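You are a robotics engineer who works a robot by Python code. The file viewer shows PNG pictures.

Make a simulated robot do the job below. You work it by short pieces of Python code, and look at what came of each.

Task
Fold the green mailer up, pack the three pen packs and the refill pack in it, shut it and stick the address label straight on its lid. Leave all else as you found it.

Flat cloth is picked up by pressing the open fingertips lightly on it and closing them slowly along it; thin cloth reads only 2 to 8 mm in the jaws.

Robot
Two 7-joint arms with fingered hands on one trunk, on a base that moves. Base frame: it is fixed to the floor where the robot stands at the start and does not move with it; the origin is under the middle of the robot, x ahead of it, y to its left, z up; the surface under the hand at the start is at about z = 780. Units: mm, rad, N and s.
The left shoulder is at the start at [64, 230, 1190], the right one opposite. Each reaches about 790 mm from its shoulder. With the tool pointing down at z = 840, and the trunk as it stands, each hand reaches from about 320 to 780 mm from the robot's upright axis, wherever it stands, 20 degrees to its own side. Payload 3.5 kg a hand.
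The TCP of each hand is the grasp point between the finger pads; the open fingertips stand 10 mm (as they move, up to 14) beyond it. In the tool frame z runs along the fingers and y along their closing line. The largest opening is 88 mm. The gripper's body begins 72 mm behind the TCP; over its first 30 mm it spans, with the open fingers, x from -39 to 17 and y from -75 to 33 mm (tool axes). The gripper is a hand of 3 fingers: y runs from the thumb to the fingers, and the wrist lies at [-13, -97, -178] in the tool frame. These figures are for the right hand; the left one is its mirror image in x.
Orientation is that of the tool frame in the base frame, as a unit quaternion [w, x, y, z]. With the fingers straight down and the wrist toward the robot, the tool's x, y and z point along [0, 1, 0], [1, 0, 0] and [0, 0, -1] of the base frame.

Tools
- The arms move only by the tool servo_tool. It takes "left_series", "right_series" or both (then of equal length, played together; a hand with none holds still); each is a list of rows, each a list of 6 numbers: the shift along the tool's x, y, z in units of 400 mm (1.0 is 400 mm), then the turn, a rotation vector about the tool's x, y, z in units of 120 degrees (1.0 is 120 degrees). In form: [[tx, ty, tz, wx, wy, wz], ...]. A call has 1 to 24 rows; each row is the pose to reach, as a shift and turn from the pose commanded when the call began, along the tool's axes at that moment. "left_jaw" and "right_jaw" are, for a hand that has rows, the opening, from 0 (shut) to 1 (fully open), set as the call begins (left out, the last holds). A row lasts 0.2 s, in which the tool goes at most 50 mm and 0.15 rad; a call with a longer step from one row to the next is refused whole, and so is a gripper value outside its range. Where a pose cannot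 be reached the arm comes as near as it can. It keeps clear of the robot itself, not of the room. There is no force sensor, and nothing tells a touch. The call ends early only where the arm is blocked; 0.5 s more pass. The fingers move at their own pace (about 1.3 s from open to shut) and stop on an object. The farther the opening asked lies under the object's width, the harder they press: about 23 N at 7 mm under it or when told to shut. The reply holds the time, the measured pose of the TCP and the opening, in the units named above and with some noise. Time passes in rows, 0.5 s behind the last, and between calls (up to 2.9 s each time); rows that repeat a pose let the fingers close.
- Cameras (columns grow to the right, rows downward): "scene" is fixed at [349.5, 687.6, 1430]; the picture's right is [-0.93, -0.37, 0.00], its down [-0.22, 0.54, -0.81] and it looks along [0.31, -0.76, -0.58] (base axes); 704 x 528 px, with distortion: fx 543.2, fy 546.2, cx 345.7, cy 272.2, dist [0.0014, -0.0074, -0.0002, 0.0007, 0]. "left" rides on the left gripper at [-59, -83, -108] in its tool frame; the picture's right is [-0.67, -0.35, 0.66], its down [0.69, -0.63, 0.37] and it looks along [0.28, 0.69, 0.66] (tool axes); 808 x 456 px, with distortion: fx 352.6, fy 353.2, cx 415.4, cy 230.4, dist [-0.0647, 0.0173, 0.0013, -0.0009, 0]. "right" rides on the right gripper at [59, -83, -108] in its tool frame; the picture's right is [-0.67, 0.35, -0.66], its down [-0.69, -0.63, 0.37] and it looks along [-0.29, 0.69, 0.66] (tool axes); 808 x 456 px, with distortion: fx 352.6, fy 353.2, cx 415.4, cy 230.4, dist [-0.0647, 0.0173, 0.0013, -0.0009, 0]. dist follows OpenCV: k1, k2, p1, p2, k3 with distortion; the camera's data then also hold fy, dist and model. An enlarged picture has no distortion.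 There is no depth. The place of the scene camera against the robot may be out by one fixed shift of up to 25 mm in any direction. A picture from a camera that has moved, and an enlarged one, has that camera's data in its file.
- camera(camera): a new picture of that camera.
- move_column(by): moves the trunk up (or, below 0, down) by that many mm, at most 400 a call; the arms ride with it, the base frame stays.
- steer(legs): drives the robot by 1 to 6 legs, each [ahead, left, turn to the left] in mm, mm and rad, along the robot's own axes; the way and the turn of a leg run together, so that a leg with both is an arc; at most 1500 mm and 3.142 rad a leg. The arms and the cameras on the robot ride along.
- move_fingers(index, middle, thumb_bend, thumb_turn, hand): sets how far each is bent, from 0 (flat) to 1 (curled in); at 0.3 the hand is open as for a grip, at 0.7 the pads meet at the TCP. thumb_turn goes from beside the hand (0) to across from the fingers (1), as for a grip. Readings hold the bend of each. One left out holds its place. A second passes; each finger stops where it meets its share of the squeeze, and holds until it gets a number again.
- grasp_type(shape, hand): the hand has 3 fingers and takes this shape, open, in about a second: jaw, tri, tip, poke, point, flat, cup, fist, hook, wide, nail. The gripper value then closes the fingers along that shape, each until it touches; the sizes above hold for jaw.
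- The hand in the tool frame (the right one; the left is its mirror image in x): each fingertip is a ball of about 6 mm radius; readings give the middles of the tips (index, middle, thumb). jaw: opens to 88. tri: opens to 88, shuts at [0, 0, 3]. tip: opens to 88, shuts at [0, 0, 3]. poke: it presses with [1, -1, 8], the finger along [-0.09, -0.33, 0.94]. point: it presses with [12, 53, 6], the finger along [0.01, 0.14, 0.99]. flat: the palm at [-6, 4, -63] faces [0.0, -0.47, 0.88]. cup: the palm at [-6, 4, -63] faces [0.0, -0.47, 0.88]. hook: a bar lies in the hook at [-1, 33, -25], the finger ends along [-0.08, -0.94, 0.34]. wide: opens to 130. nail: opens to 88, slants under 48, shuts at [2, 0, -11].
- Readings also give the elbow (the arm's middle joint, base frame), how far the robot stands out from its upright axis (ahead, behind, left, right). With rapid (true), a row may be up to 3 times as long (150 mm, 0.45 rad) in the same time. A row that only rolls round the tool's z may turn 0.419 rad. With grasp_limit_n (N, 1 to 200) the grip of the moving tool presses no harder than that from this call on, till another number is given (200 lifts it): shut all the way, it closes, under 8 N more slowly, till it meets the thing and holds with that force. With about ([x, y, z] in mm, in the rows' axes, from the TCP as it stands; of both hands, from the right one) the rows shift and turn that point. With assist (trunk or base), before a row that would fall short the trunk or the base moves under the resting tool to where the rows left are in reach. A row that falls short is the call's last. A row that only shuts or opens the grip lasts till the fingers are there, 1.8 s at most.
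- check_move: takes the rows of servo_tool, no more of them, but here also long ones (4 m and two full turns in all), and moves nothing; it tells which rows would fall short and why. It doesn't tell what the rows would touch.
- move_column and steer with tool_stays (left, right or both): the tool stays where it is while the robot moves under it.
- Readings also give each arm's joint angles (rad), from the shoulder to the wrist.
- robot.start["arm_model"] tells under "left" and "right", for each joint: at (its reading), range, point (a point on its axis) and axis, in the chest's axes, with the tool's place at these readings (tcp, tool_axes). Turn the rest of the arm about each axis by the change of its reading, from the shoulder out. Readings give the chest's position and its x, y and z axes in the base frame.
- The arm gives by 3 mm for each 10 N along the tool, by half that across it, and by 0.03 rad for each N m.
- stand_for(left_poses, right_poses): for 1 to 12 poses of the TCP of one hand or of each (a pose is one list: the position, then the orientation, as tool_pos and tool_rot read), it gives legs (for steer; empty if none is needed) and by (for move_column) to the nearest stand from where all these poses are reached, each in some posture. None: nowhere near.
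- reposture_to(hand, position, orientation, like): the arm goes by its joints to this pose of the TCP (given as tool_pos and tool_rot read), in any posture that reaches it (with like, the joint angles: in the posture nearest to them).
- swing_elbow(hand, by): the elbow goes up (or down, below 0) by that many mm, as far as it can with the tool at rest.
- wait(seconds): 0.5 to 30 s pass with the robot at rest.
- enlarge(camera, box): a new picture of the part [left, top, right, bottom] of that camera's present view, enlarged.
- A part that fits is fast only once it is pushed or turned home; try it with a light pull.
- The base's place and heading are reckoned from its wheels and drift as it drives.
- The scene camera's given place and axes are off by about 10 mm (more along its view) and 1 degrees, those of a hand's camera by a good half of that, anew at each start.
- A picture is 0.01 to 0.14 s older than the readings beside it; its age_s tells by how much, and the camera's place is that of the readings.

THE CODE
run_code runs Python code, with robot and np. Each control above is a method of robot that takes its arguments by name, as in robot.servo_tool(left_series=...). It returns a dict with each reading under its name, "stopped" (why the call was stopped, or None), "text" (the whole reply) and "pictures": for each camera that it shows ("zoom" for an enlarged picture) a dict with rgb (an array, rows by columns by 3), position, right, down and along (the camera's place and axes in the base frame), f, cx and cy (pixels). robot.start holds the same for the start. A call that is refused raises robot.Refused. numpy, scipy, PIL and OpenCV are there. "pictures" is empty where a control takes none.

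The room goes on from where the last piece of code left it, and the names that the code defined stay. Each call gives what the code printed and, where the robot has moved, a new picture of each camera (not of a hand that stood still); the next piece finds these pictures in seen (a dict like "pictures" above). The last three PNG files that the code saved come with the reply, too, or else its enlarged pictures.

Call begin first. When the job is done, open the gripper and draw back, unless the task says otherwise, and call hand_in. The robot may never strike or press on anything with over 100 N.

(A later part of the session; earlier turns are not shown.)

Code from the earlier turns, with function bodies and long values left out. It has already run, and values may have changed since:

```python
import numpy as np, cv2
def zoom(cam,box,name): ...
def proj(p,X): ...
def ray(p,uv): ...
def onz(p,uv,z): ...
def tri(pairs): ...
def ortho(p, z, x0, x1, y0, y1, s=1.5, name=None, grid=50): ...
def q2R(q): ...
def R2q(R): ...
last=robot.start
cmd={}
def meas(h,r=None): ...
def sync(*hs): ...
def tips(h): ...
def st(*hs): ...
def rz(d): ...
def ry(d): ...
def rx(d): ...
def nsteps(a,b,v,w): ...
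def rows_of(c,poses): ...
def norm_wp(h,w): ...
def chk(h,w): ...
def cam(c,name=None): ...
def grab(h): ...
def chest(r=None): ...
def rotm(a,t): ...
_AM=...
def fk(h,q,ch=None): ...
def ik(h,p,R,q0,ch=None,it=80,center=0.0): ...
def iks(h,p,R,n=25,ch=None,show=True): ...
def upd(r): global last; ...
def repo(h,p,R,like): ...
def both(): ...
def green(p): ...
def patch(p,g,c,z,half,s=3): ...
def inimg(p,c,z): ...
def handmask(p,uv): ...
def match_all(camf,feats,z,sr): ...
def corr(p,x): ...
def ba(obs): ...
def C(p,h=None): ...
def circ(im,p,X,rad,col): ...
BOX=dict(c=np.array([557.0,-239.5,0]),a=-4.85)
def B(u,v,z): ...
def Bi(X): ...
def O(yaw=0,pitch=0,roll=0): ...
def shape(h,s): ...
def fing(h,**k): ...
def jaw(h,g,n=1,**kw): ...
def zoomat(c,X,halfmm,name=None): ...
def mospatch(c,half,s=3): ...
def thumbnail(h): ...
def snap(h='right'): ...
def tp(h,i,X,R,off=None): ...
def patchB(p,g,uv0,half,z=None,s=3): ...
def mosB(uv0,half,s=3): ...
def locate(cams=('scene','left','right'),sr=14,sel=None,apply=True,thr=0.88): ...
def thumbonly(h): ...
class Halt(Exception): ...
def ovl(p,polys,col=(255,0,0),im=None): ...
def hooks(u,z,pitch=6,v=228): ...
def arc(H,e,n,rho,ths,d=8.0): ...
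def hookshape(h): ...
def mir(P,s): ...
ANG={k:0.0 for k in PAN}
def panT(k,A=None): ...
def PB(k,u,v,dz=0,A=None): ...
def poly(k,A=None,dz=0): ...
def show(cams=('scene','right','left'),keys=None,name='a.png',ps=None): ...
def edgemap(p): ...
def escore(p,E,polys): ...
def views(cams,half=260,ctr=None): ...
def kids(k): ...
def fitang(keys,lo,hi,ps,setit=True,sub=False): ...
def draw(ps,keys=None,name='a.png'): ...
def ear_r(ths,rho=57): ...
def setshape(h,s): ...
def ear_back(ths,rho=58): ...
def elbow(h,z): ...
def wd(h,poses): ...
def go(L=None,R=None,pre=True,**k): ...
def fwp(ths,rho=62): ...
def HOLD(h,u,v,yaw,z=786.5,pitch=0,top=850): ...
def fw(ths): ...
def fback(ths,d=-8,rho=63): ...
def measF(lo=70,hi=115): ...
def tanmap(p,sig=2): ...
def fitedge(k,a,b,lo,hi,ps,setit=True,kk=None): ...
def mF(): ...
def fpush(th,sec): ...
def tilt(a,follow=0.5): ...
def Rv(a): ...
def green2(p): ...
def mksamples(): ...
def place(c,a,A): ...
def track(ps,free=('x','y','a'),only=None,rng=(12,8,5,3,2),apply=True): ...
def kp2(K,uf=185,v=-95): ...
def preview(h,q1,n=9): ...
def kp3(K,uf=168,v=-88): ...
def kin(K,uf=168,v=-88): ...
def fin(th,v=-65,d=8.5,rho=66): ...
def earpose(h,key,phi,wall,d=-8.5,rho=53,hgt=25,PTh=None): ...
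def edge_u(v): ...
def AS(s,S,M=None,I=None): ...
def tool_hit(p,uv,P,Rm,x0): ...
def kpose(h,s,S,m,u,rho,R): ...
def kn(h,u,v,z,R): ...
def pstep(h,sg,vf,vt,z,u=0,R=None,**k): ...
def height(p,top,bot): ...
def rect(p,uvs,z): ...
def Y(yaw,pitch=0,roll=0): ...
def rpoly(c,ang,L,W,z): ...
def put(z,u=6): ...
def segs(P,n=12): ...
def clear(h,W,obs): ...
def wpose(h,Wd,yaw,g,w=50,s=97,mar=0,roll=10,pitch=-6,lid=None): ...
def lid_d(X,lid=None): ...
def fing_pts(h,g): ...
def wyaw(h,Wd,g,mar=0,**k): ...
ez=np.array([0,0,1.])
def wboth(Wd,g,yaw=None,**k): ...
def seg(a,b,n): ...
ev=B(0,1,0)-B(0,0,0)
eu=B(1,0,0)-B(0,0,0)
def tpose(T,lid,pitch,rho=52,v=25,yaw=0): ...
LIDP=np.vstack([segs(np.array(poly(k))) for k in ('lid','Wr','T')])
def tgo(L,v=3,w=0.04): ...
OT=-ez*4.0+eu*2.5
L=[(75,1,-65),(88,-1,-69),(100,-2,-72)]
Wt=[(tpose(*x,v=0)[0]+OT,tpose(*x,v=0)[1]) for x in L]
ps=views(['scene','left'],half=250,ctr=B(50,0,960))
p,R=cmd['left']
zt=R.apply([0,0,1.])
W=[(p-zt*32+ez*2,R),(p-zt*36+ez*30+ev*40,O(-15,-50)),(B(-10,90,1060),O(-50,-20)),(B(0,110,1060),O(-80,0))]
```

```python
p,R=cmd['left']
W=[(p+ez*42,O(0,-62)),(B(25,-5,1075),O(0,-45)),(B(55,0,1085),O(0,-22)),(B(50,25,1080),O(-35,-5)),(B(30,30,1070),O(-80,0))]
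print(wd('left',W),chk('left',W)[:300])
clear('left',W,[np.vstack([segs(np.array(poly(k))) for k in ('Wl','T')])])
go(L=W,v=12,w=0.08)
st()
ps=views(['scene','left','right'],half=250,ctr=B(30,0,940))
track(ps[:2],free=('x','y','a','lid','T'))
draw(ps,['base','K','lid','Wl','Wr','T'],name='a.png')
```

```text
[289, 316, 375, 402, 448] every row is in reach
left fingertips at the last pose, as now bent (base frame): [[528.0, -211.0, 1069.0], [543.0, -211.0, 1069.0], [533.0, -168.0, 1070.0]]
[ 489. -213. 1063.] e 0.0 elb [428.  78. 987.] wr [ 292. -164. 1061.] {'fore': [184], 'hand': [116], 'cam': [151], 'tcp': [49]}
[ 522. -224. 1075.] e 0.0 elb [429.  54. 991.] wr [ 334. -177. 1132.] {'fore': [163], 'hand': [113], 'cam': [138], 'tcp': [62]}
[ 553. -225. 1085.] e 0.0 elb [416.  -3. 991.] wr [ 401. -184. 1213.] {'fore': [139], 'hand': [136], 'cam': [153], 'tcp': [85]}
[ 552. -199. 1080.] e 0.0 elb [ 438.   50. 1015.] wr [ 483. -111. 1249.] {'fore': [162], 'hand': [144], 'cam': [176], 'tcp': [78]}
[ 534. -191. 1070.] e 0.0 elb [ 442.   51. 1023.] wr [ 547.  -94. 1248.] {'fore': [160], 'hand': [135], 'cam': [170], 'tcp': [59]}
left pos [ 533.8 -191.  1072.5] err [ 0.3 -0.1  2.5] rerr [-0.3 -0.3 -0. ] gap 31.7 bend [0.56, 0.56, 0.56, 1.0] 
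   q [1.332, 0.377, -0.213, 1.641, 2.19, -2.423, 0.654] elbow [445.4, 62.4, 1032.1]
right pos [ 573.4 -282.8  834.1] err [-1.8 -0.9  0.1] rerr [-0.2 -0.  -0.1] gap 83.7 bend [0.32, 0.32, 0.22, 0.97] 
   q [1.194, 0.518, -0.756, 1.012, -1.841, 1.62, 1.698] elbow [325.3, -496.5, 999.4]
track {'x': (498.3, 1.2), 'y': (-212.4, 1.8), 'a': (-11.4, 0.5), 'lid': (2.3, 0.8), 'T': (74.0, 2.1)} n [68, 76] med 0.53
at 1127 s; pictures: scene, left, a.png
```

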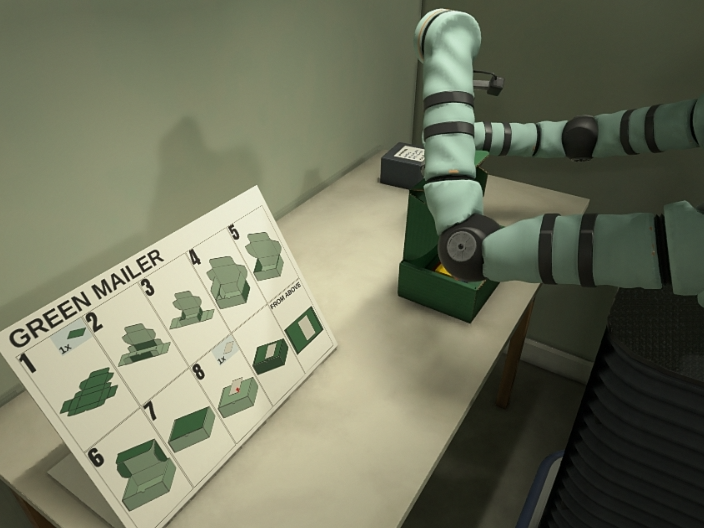

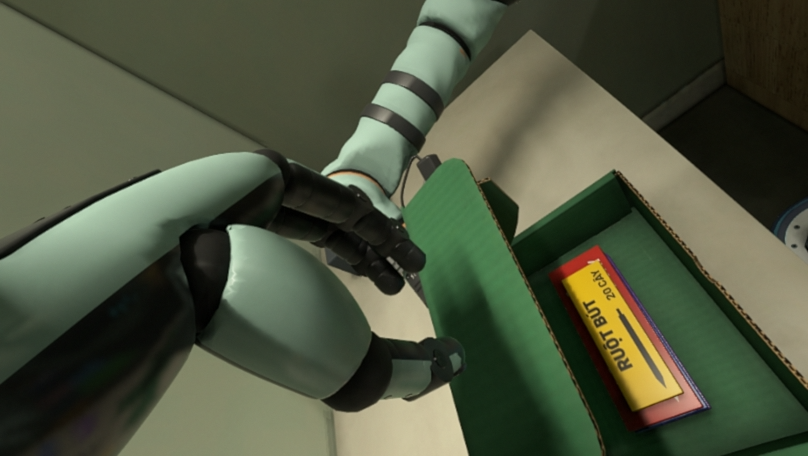

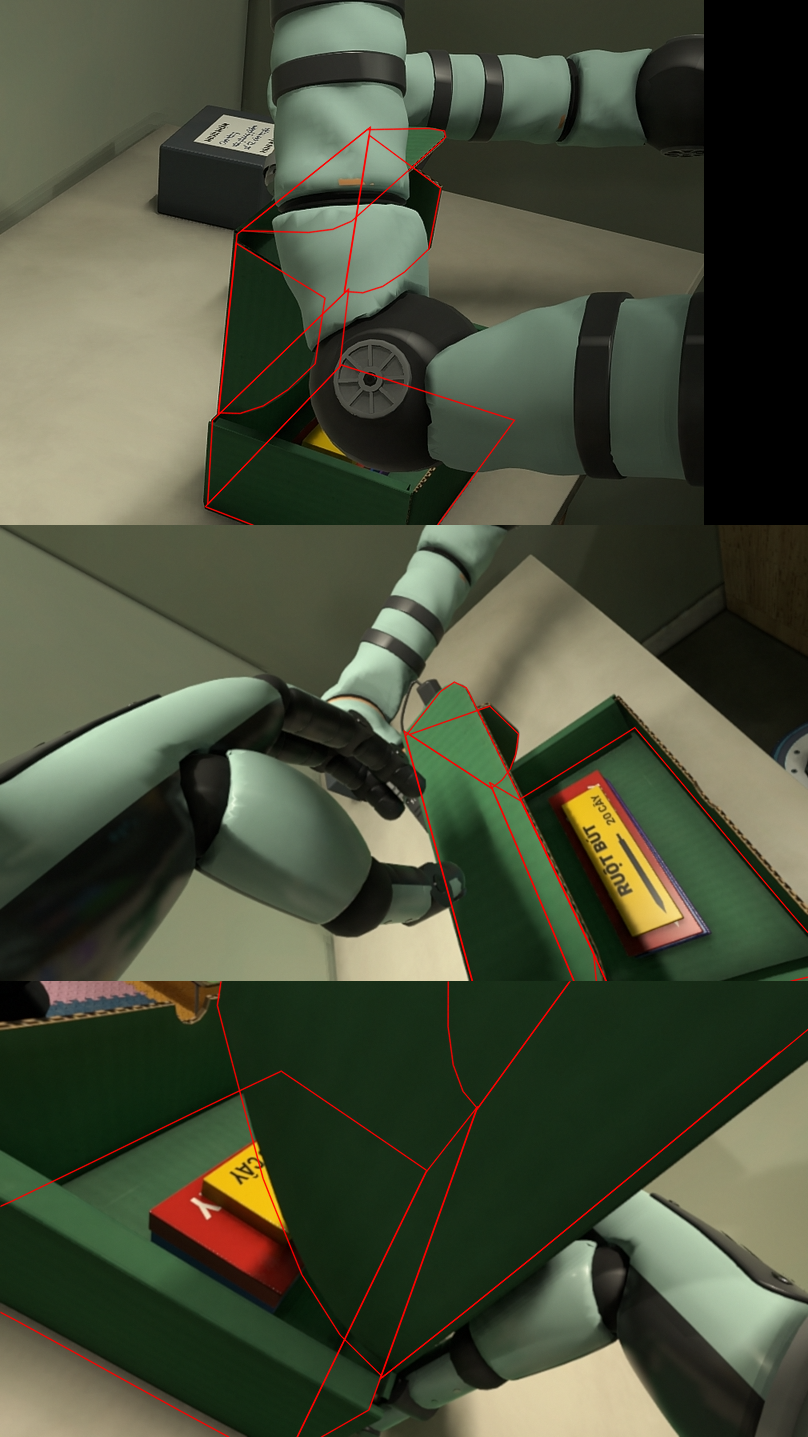

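```python
BOX['a']=-10.9; BOX['c'][:2]=[498.8,-213.0]
gC=33; VC=-20
def cpose(lid,T,rho,pitch,extra=0,yaw=0):
    A={**ANG,'T':T,'lid':lid,'K':90}; R=O(yaw,pitch); X=B(*PB('T',292.6+rho,VC,-8+extra,A))
    return (X-R.apply([0,-gC,2]),R)
PATH=[(2,74,44,-5,-12),(2,74,44,-5,0),(8,78,43,-5,1),(16,82,42,-6,1.5),(26,85,41,-8,2),(36,88,40,-11,2),(44,93,39,-15,2),(50,100,38,-19,2.5),(55,107,37,-23,3),(62,108,36,-25,3),(68,106,35,-21,3)]
Wc=[cpose(*x) for x in PATH]
for x,(p,R) in zip(PATH,Wc):
    A={**ANG,'T':x[1],'lid':x[0],'K':90}
    o=B(*PB('lid',200,0,0,A)); n=B(*PB('lid',200,0,-1,A))-o; f=p+R.apply([2,gC,3])
    print(x,'thumb',Bi(p+R.apply([0,-gC,2])).round(0),'fing',Bi(f).round(0),'clear',round((f-o)@n-8,1),'Ttip',PB('T',361.5,0,-1.5,A).round(0))
pre=[(B(50,10,1075),O(-35,-5)),(Wc[0][0]+ez*25,Wc[0][1])]
print(wd('left',pre+Wc),chk('left',pre+Wc)[:300])
```

```text
(2, 74, 44, -5, -12) thumb [  32.  -20. 1029.] fing [  98.  -18. 1033.] clear 21.2 Ttip [   4.    0. 1017.]
(2, 74, 44, -5, 0) thumb [  29.  -20. 1017.] fing [  95.  -18. 1022.] clear 17.9 Ttip [   4.    0. 1017.]
(8, 78, 43, -5, 1) thumb [  13.  -20. 1007.] fing [  78.  -18. 1012.] clear 17.3 Ttip [ -14.    0. 1004.]
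(16, 82, 42, -6, 1.5) thumb [ -7. -20. 994.] fing [  59.  -18. 1000.] clear 16.1 Ttip [-33.   0. 985.]
(26, 85, 41, -8, 2) thumb [-28. -20. 975.] fing [ 37. -18. 983.] clear 14.1 Ttip [-53.   0. 961.]
(36, 88, 40, -11, 2) thumb [-46. -20. 954.] fing [ 19. -18. 965.] clear 11.6 Ttip [-67.   0. 934.]
(44, 93, 39, -15, 2) thumb [-56. -20. 934.] fing [  8. -18. 950.] clear 10.0 Ttip [-73.   0. 909.]
(50, 100, 38, -19, 2.5) thumb [-59. -20. 917.] fing [  4. -18. 938.] clear 9.7 Ttip [-71.   0. 888.]
(55, 107, 37, -23, 3) thumb [-59. -20. 904.] fing [  3. -18. 929.] clear 10.6 Ttip [-65.   0. 872.]
(62, 108, 36, -25, 3) thumb [-63. -20. 888.] fing [ -2. -18. 915.] clear 8.3 Ttip [-65.   0. 855.]
(68, 106, 35, -21, 3) thumb [-66. -20. 875.] fing [ -5. -18. 897.] clear 1.3 Ttip [-67.   0. 841.]
[405, 431, 425, 421, 406, 386, 363, 343, 329, 323, 320, 320, 325] every row is in reach
left fingertips at the last pose, as now bent (base frame): [[479.0, -234.0, 895.0], [482.0, -219.0, 895.0], [440.0, -222.0, 881.0]]
at 1127 s; pictures: scene
```

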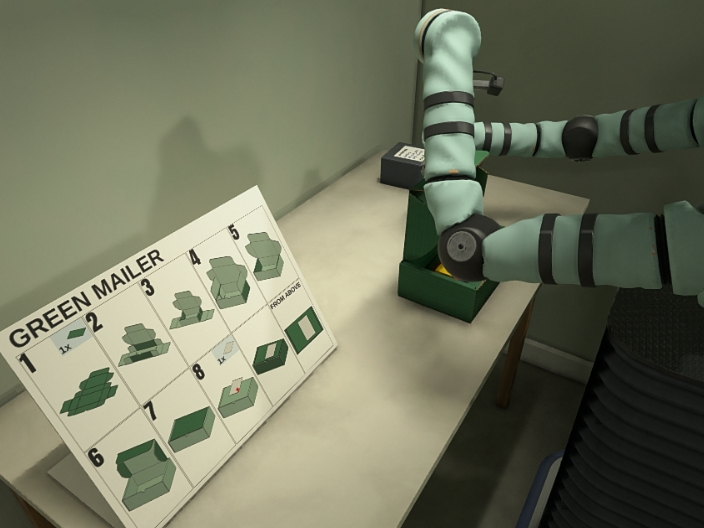

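```python
OT=-ez*2.0+eu*1.0
Wc=[(p+OT,R) for p,R in Wc]
r=upd(robot.swing_elbow(hand='left',by=120))
go(L=pre,v=15,lj=(2*gC-12)/88)
go(L=Wc[0],v=8); st()
go(L=Wc[1:5],v=2.5,w=0.03)
st(); print([np.round(Bi(t),0) for t in tips('right')],[np.round(Bi(t),0) for t in tips('left')])
ANG.update(T=85,lid=26)
ps=views(['scene','left','right'],half=220,ctr=B(0,0,900))
track(ps[:2],free=('lid','T'),apply=False)
draw(ps,['base','F','lid','Wl','Wr','T'],name='a.png')
```

```text
left pos [ 560.1 -243.8 1032.8] err [0.4 1.3 1.4] rerr [ 0.1 -0.1  0. ] gap 52.4 bend [0.46, 0.46, 0.46, 1.0] 
   q [1.957, 0.677, -1.384, 1.77, 1.642, -1.744, 2.089] elbow [447.4, 80.7, 1218.9]
right pos [ 573.4 -282.9  834.1] err [-1.8 -1.   0.1] rerr [-0.3 -0.   0.1] gap 83.7 bend [0.32, 0.32, 0.22, 0.97] 
   q [1.194, 0.517, -0.757, 1.005, -1.84, 1.62, 1.695] elbow [325.4, -496.7, 1000.1]
left pos [ 499.8 -232.7  981.9] err [-0.3  0.9  2.3] rerr [-0.1  0.1  0.1] gap 53.4 bend [0.46, 0.45, 0.46, 1.0] 
   q [1.944, 0.661, -1.494, 2.04, 1.553, -1.82, 2.429] elbow [450.0, 75.3, 1210.8]
right pos [ 573.3 -282.8  834.1] err [-1.9 -0.9  0.1] rerr [-0.1 -0.1  0.2] gap 83.7 bend [0.32, 0.32, 0.22, 0.97] 
   q [1.194, 0.515, -0.757, 1.004, -1.84, 1.62, 1.693] elbow [323.6, -494.2, 998.4]
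[array([ 82.,  -6., 840.]), array([ 97.,  -6., 835.]), array([  84., -101.,  826.])] [array([ 38., -24., 984.]), array([ 38., -10., 984.]), array([-29., -19., 975.])]
track {'lid': (21.3, 0.5), 'T': (93.5, 1.8)} n [167, 26] med 0.99
at 1140 s; pictures: scene, left, a.png
```

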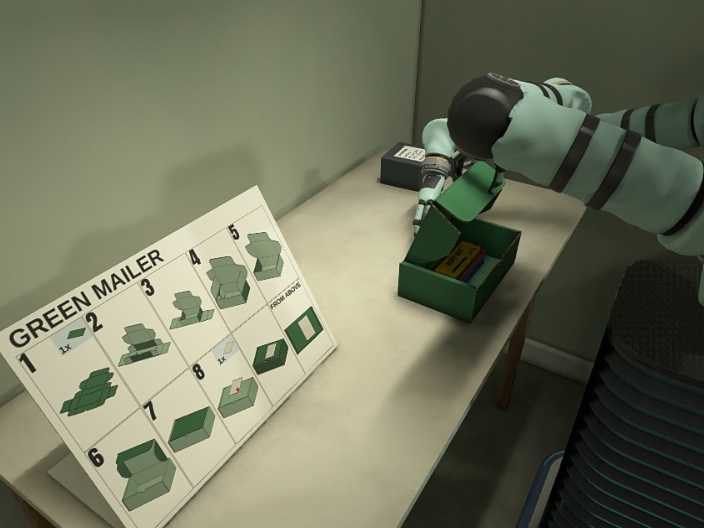

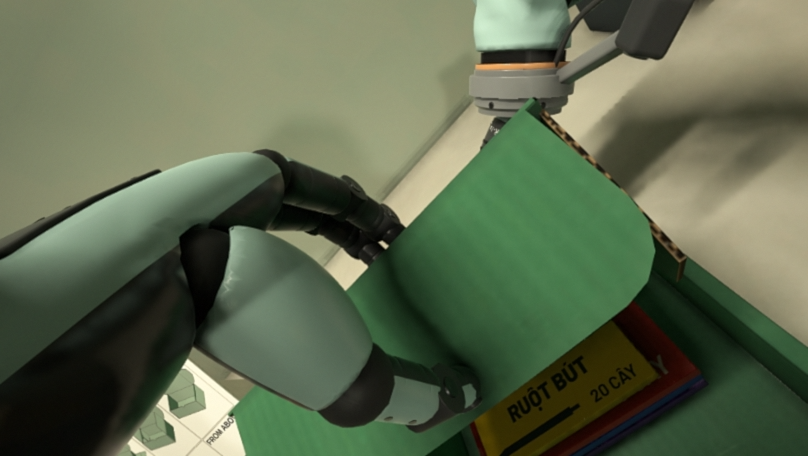

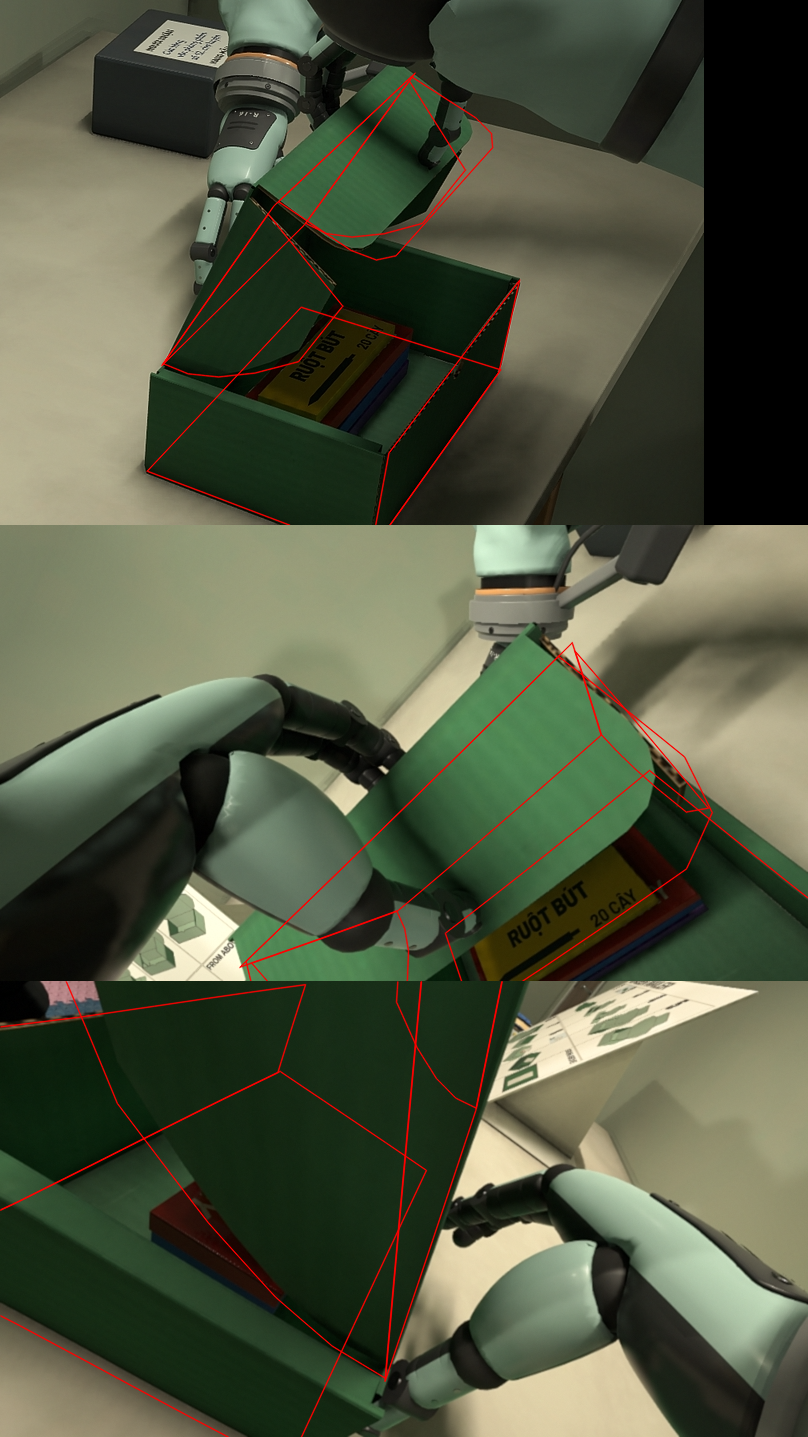

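```python
ANG.update(T=93.5,lid=21.3)
z1=zoomat('scene',B(40,105,865),90,'a.png')
z2=zoomat('right',B(40,-108,860),45,'b.png')
ps=views(['scene','left','right'],half=220,ctr=B(0,0,900))
track(ps[:2],free=('x','y','a','lid','T','Wl'),apply=False)
draw(ps,['base','F','lid','Wl','Wr','T'],name='c.png')
```

```text
track {'x': (498.9, 0.6), 'y': (-211.2, 0.9), 'a': (-10.7, 0.4), 'lid': (21.8, 0.6), 'T': (91.7, 2.2), 'Wl': (101.4, 3.0)} n [161, 26] med 0.67
at 1140 s; pictures: a.png, b.png, c.png
```

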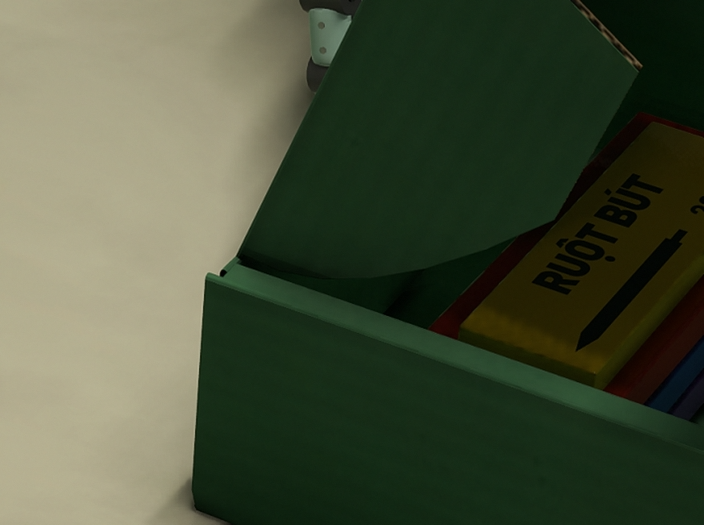

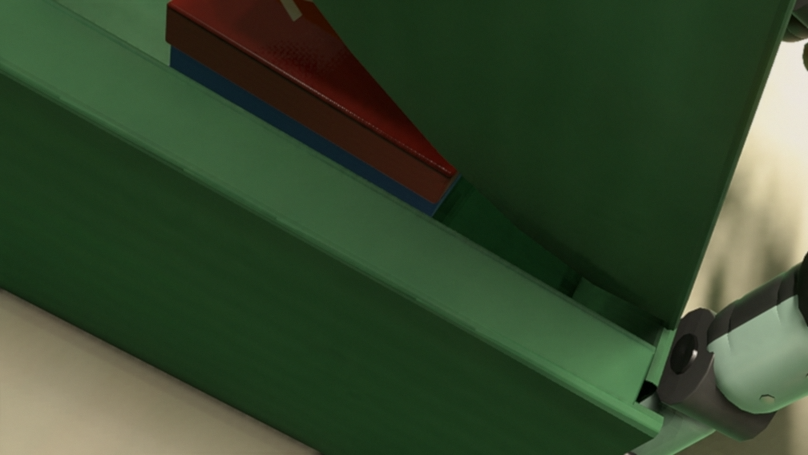

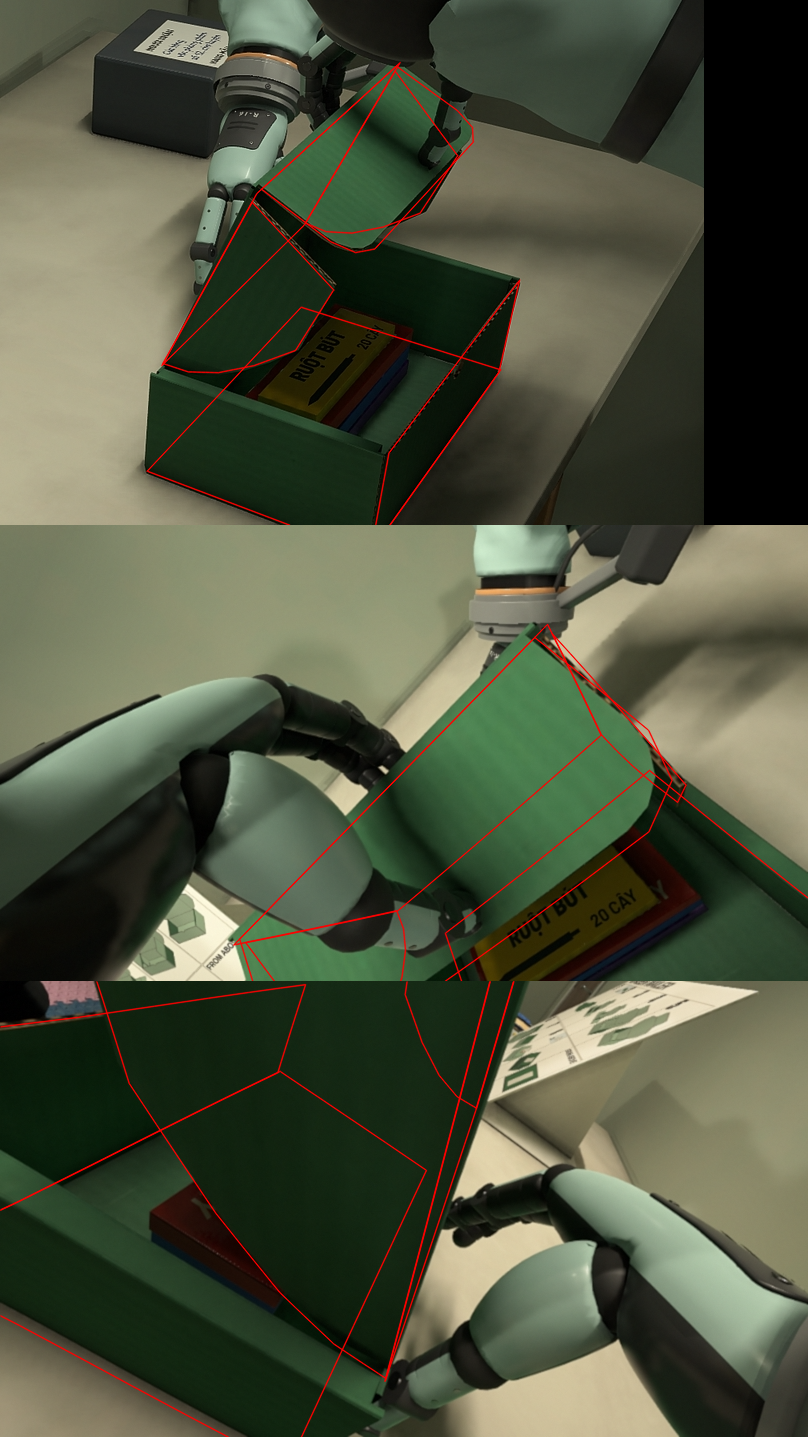

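```python
from scipy.optimize import brentq
BOX['a']=-10.8; BOX['c'][:2]=[498.8,-212.0]
def fclear(lid,T,rho,pitch,extra):
    p,R=cpose(lid,T,rho,pitch,extra); A={**ANG,'T':T,'lid':lid,'K':90}
    o=B(*PB('lid',200,0,0,A)); n=B(*PB('lid',200,0,-1,A))-o; return (p+R.apply([2,gC,3])-o)@n-8
def c2(lid,T,rho,extra=2,fc=-0.5):
    pt=brentq(lambda x:fclear(lid,T,rho,x,extra)-fc,-55,35); p,R=cpose(lid,T,rho,pt,extra)
    print((lid,T,rho),'pitch',round(pt,1),'thumb',Bi(p+R.apply([0,-gC,2])).round(0),'fing',Bi(p+R.apply([2,gC,3])).round(0)); return (p+OT,R)
print(Bi(cmd['left'][0]))
Wc=[c2(*x) for x in ((25,92,53),(31,91,50),(38,92,47),(44,95,44),(49,100,42))]
Wd_=[c2(*x) for x in ((54,106,41,3),(60,108,39,3),(64,107,37,3),(68,105,35,3))]
print(wd('left',Wc+Wd_),chk('left',Wc+Wd_)[:200])
go(L=Wc,v=2.5,w=0.03)
st(); print([np.round(Bi(t),0) for t in tips('right')],[np.round(Bi(t),0) for t in tips('left')])
ANG.update(T=100,lid=49)
ps=views(['scene','left'],half=180,ctr=B(-10,0,880))
track(ps[:2],free=('x','y','a','lid','T'),apply=False)
draw(ps,['base','F','lid','Wl','Wr','T'],name='a.png')
```

```text
[  5.307 -20.987 979.579]
Traceback (most recent call last):
  File "code165", line 10, in <module>
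    Wc=[c2(*x) for x in ((25,92,53),(31,91,50),(38,92,47),(44,95,44),(49,100,42))]
        ~~^^^^
  File "code165", line 7, in c2
    pt=brentq(lambda x:fclear(lid,T,rho,x,extra)-fc,-55,35); p,R=cpose(lid,T,rho,pt,extra)
ValueError: f(a) and f(b) must have different signs
at 1140 s; pictures: none, as the robot has not moved
```

```python
def c2(lid,T,rho,extra=2,fc=-0.5):
    pt=brentq(lambda x:fclear(lid,T,rho,x,extra)-fc,-lid,45); p,R=cpose(lid,T,rho,pt,extra)
    print((lid,T,rho),'pitch',round(pt,1),'thumb',Bi(p+R.apply([0,-gC,2])).round(0),'fing',Bi(p+R.apply([2,gC,3])).round(0)); return (p+OT,R)
Wc=[c2(*x) for x in ((25,92,53),(31,91,50),(38,92,47),(44,95,44),(49,100,42))]
Wd_=[c2(*x) for x in ((54,106,41,3),(60,108,39,3),(64,107,37,3),(68,105,35,3))]
print(wd('left',Wc+Wd_),chk('left',Wc+Wd_)[:200])
```

```text
(25, 92, 53) pitch -2.7 thumb [-36. -20. 966.] fing [ 30. -18. 969.]
(31, 91, 50) pitch -2.6 thumb [-44. -20. 957.] fing [ 22. -18. 959.]
(38, 92, 47) pitch -4.8 thumb [-53. -20. 943.] fing [ 13. -18. 947.]
(44, 95, 44) pitch -6.6 thumb [-58. -20. 929.] fing [  8. -18. 936.]
(49, 100, 42) pitch -9.0 thumb [-60. -20. 916.] fing [  5. -18. 926.]
(54, 106, 41) pitch -11.9 thumb [-60. -20. 903.] fing [  5. -18. 915.]
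(60, 108, 39) pitch -15.2 thumb [-62. -20. 890.] fing [  2. -18. 906.]
(64, 107, 37) pitch -17.1 thumb [-65. -20. 882.] fing [ -1. -18. 901.]
(68, 105, 35) pitch -19.1 thumb [-67. -20. 875.] fing [ -4. -18. 895.]
[366, 359, 348, 341, 337, 335, 331, 330, 328] every row is in reach
left fingertips at the last pose, as now bent (base frame): [[491.0, -235.0, 895.0], [494.0, -221.0, 895.0], [429.0, -219.0, 874.0]]
at 1140 s; pictures: scene
```

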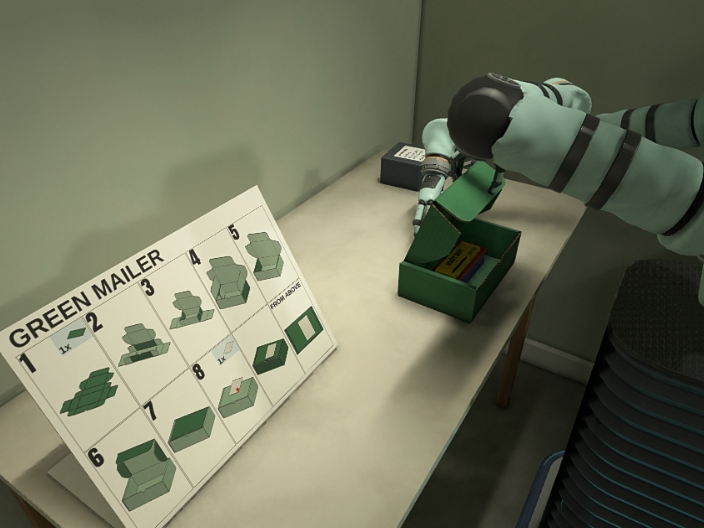

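```python
Wc=[c2(*x) for x in ((25,92,53,1),(31,90,50,1),(38,91,47,1),(44,94,44,1),(49,99,42,1.5))]
go(L=Wc,v=2.5,w=0.03)
st(); print([np.round(Bi(t),0) for t in tips('right')],[np.round(Bi(t),0) for t in tips('left')])
ANG.update(T=100,lid=49)
ps=views(['scene','left'],half=180,ctr=B(-10,0,880))
track(ps[:2],free=('x','y','a','lid','T'),apply=False)
draw(ps,['base','F','lid','Wl','Wr','T'],name='a.png')
```

```text
(25, 92, 53) pitch -2.8 thumb [-36. -20. 967.] fing [ 30. -18. 970.]
(31, 90, 50) pitch -2.5 thumb [-45. -20. 958.] fing [ 21. -18. 960.]
(38, 91, 47) pitch -4.7 thumb [-54. -20. 944.] fing [ 12. -18. 948.]
(44, 94, 44) pitch -6.7 thumb [-59. -20. 930.] fing [  6. -18. 937.]
(49, 99, 42) pitch -9.1 thumb [-61. -20. 917.] fing [  4. -18. 927.]
left pos [ 467.2 -226.4  925.8] err [-0.7  0.1  3.5] rerr [ 0.1 -0.1  0.1] gap 42.9 bend [0.52, 0.52, 0.49, 1.0] 
   q [1.89, 0.585, -1.611, 2.14, 1.442, -1.885, 2.655] elbow [454.3, 54.1, 1185.8]
right pos [ 572.9 -282.8  834.4] err [-2.3 -0.9  0.4] rerr [-0.2 -0.2  0.1] gap 83.7 bend [0.32, 0.32, 0.22, 0.97] 
   q [1.196, 0.515, -0.757, 1.0, -1.84, 1.62, 1.689] elbow [323.6, -494.2, 998.4]
[array([ 82.,  -7., 840.]), array([ 97.,  -7., 836.]), array([  84., -103.,  826.])] [array([ -3., -25., 927.]), array([ -2., -11., 926.]), array([-57., -20., 918.])]
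track {'x': (500.7, 0.4), 'y': (-211.0, 1.0), 'a': (-10.5, 0.3), 'lid': (53.4, 0.7), 'T': (100.2, 1.5)} n [125, 38] med 0.54
at 1147 s; pictures: scene, left, a.png
```

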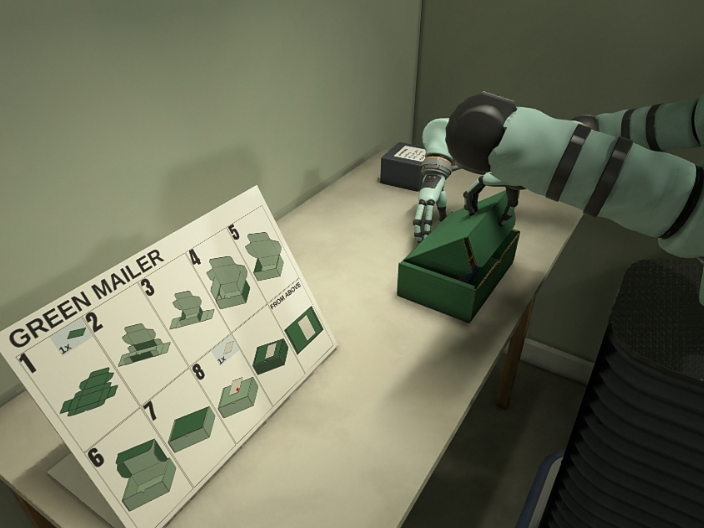

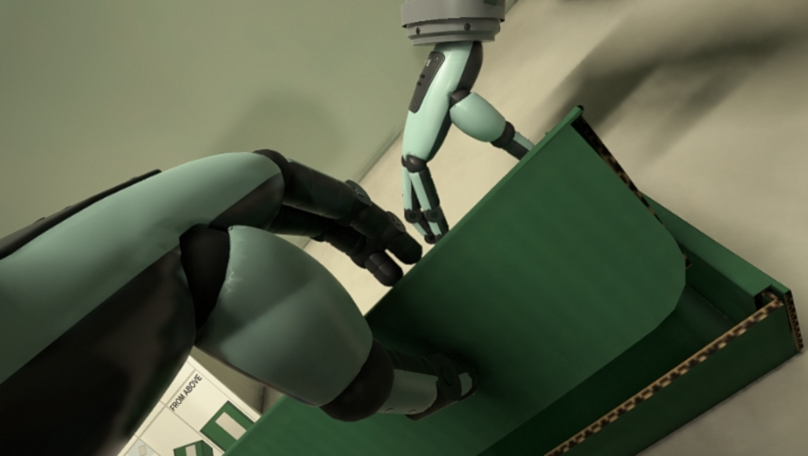

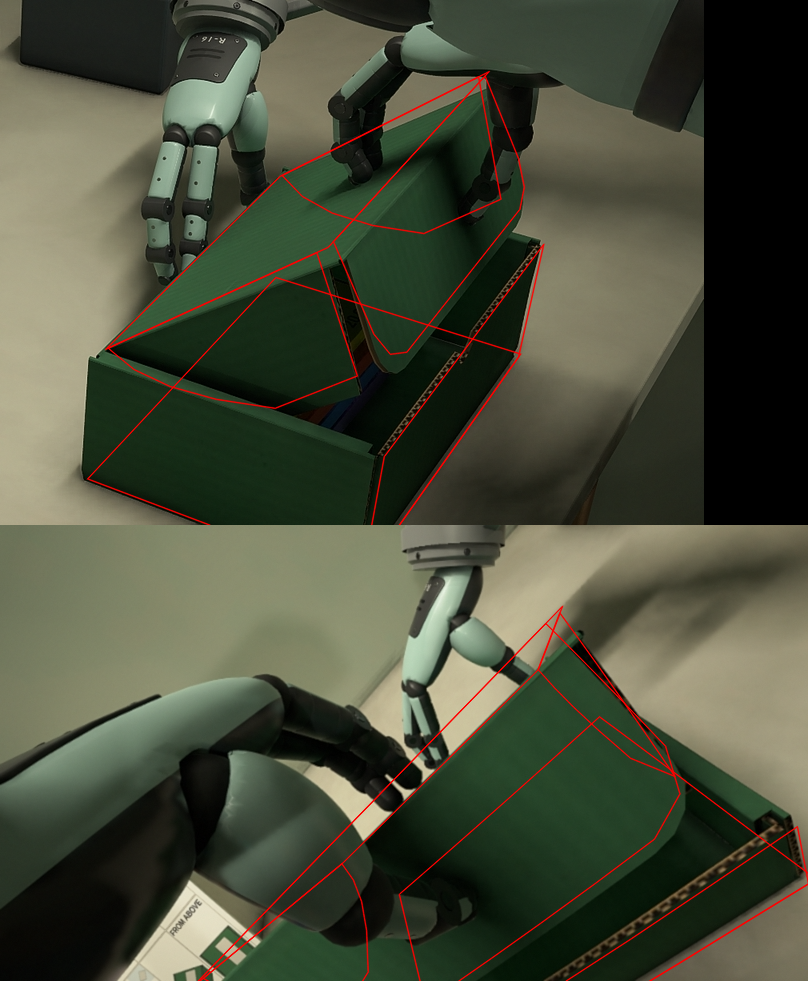

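```python
BOX['a']=-10.6; BOX['c'][:2]=[500.5,-211.5]; eu=B(1,0,0)-B(0,0,0); ev=B(0,1,0)-B(0,0,0)
print(last['left_fingertips']); gC=27.5; OT=-ez*3.3+eu*0.8
Wd_=[c2(*x) for x in ((54.5,105,30,2,1),(56.5,109,31,2.5,1),(60,109,31,2.5,1),(63,109,31,2.5,1))]
go(L=Wd_,v=2.5,w=0.03)
st(); print([np.round(Bi(t),0) for t in tips('right')],[np.round(Bi(t),0) for t in tips('left')])
ANG.update(T=107,lid=63)
ps=views(['scene','left'],half=150,ctr=B(-30,0,870))
track(ps[:2],free=('x','y','a','lid','T'),apply=False)
draw(ps,['F','lid','T'],name='a.png')
```

```text
[[-5.1, 25.6, 3.3], [9.3, 26.0, 4.3], [0.0, -29.9, 3.0]]
(54.5, 105, 30) pitch -11.5 thumb [-58. -20. 913.] fing [ -4. -18. 922.]
(56.5, 109, 31) pitch -14.3 thumb [-58. -20. 906.] fing [ -4. -18. 918.]
(60, 109, 31) pitch -17.8 thumb [-60. -20. 898.] fing [ -8. -18. 913.]
(63, 109, 31) pitch -20.8 thumb [-62. -20. 890.] fing [-11. -18. 909.]
left pos [ 459.9 -225.   902.3] err [-0.9 -0.6  3.5] rerr [-0.   0.1  0.1] gap 42.3 bend [0.52, 0.52, 0.49, 1.0] 
   q [1.876, 0.473, -1.758, 2.197, 1.326, -2.121, 2.979] elbow [451.9, 27.2, 1170.1]
right pos [ 573.2 -282.9  834.4] err [-2.  -1.   0.4] rerr [-0.1 -0.2  0. ] gap 84.3 bend [0.32, 0.32, 0.31, 0.98] 
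   q [1.194, 0.515, -0.757, 1.0, -1.84, 1.62, 1.693] elbow [323.6, -494.2, 998.4]
[array([ 80.,  -8., 840.]), array([ 95.,  -9., 836.]), array([  82., -105.,  825.])] [array([-12., -26., 908.]), array([-12., -11., 907.]), array([-64., -21., 889.])]
track {'x': (502.2, 0.5), 'y': (-211.1, 1.1), 'a': (-10.6, 0.3), 'lid': (68.0, 1.1), 'T': (103.8, 1.0)} n [121, 46] med 0.58
at 1150 s; pictures: scene, left, a.png
```

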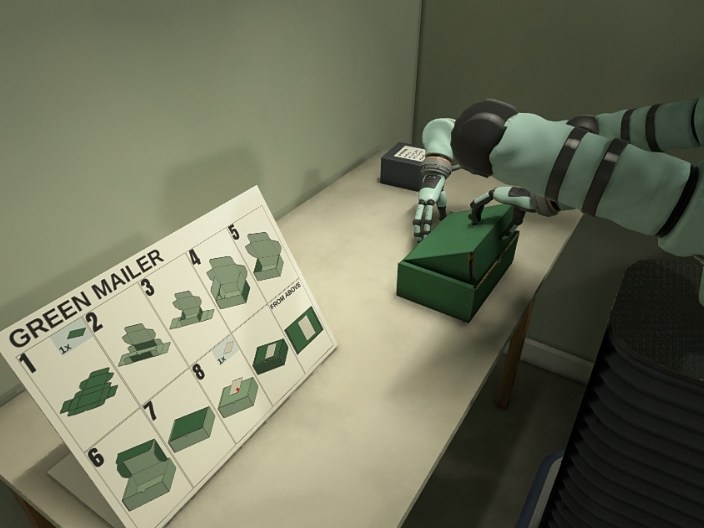

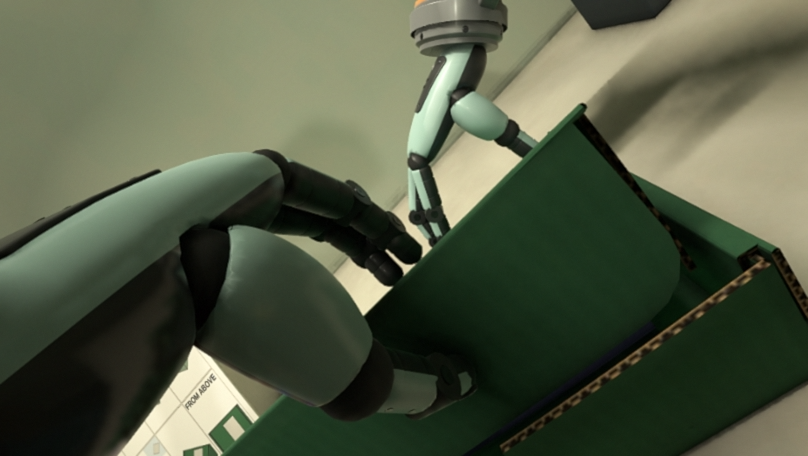

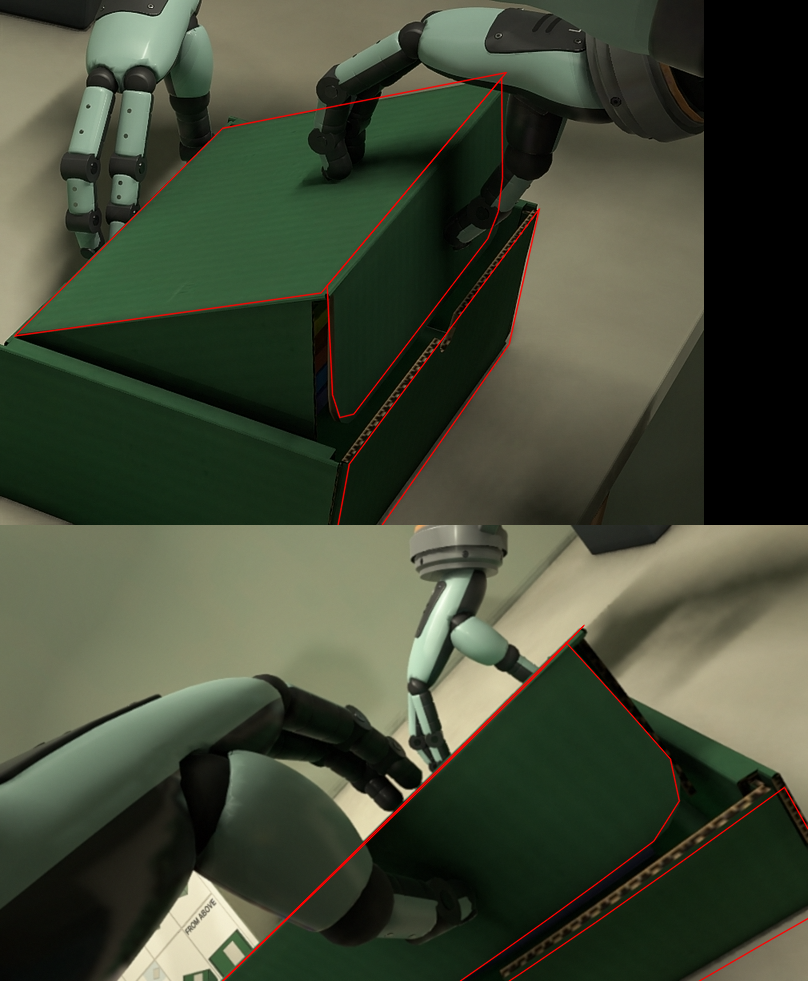

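```python
p,R=cmd['left']
go(L=[(p-eu*2-ez*7,O(0,-19.5)),(p-eu*7.5-ez*14,O(0,-18))],v=2.5,w=0.03)
print([np.round(Bi(t),0) for t in tips('left')],last['left_bend'])
ps=views(['scene','left'],half=150,ctr=B(-30,0,870))
ANG.update(T=101,lid=72); draw(ps,['F','lid','T'],name='b.png')
fing('left',thumb_bend=0.22); upd(robot.wait(seconds=0.6))
st(); print([np.round(Bi(t),0) for t in tips('left')],last['left_fingertips'])
ps=views(['scene','left'],half=150,ctr=B(-30,0,870))
draw(ps,['F','lid','T'],name='a.png')
```

```text
[array([-19., -24., 892.]), array([-18., -10., 892.]), array([-73., -20., 874.])] [0.52, 0.51, 0.49, 1.0]
left pos [ 454.  -222.   886.7] err [0.6 1.  1.9] rerr [-0.  -0.1  0.3] gap 67.7 bend [0.52, 0.51, 0.25, 1.0] 
   q [1.847, 0.466, -1.763, 2.187, 1.321, -2.094, 2.964] elbow [451.5, 21.9, 1158.8]
right pos [ 573.3 -283.   834.2] err [-1.9 -1.1  0.2] rerr [-0.1 -0.2  0. ] gap 79.1 bend [0.39, 0.32, 0.33, 0.98] 
   q [1.194, 0.515, -0.757, 1.004, -1.84, 1.62, 1.693] elbow [323.6, -494.2, 998.4]
[array([-18., -24., 892.]), array([-17., -11., 891.]), array([-97., -15., 870.])] [[-5.1, 25.6, 3.3], [7.4, 26.7, 4.3], [4.2, -56.0, -1.2]]
at 1154 s; pictures: scene, right, left, b.png, a.png
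```

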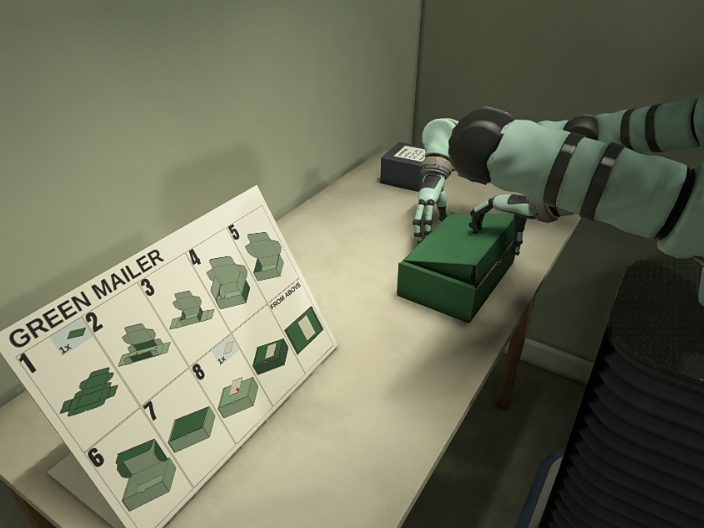

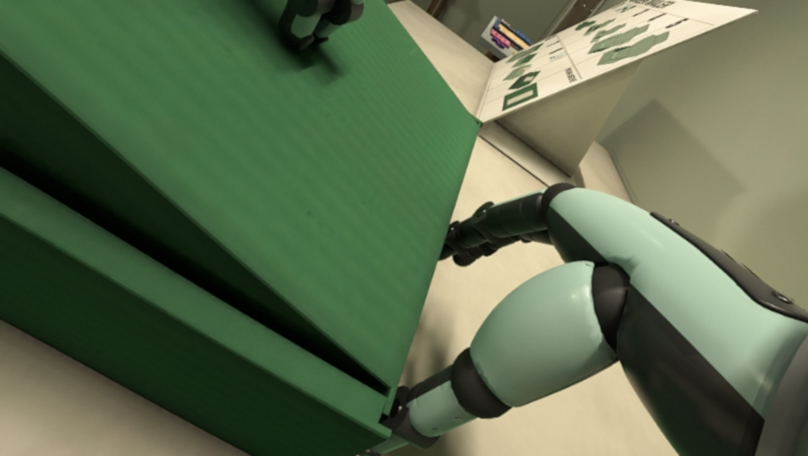

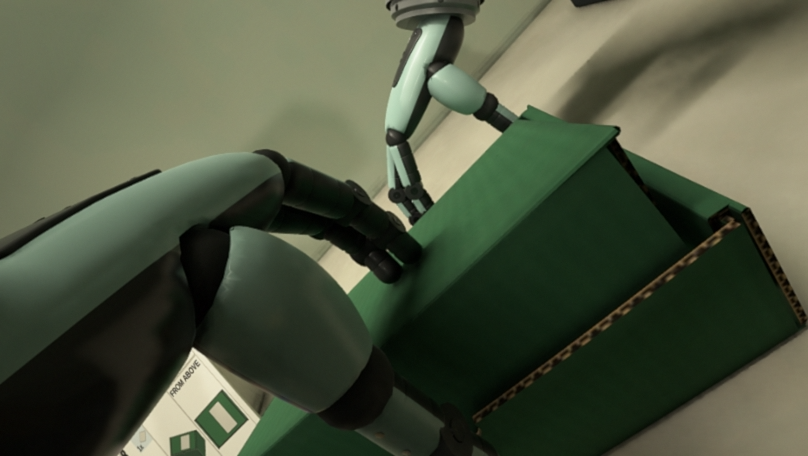

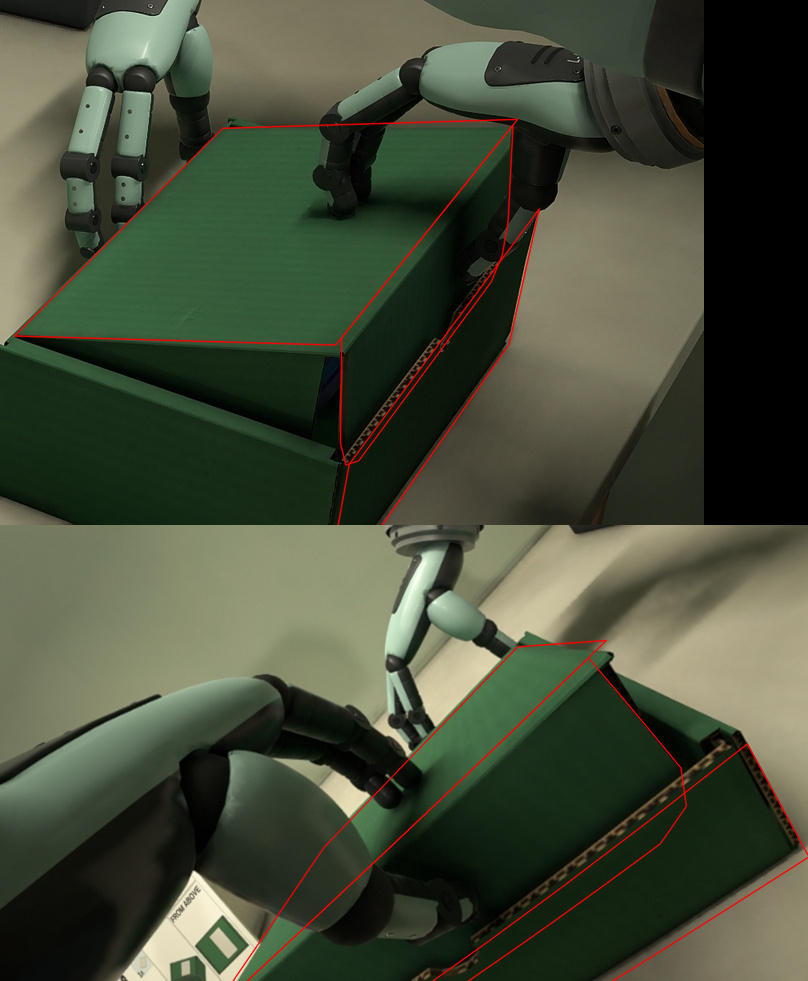

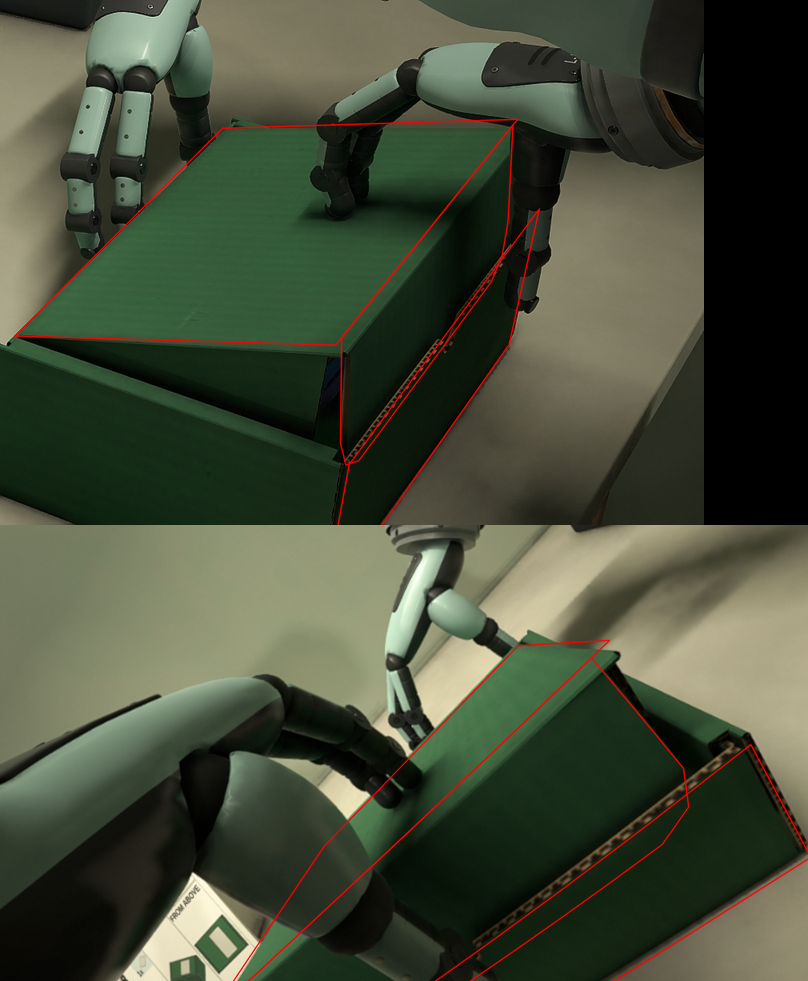

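```python
FO=np.array([1,26,3.8])
def fp(u,z,pitch,v=-18): R=O(0,pitch); return (B(u,v,z)-R.apply(FO),R)
go(L=[fp(-20,880,-16),fp(-21,870,-14),fp(-22,863,-13)],v=2,w=0.03)
st(); print([np.round(Bi(t),1) for t in tips('left')])
ANG.update(T=89,lid=89)
ps=views(['scene','left','right'],half=150,ctr=B(-30,0,850))
draw(ps,['F','lid'],name='a.png')
```

```text
left pos [ 449.6 -221.3  862.8] err [-0.   0.   1.9] rerr [-0.1 -0.3  0.2] gap 67.8 bend [0.52, 0.5, 0.23, 1.0] 
   q [1.792, 0.466, -1.756, 2.15, 1.29, -2.005, 2.883] elbow [454.1, 32.5, 1143.1]
right pos [ 573.2 -283.   834.2] err [-2.  -1.1  0.2] rerr [-0.1 -0.2  0. ] gap 81.7 bend [0.32, 0.32, 0.33, 0.98] 
   q [1.194, 0.515, -0.757, 1.004, -1.84, 1.62, 1.693] elbow [323.6, -494.2, 998.4]
[array([-22.5, -24. , 865.5]), array([-19.9,  -8.9, 865.6]), array([-103. ,  -15. ,  851.1])]
at 1157 s; pictures: scene, left, a.png
```

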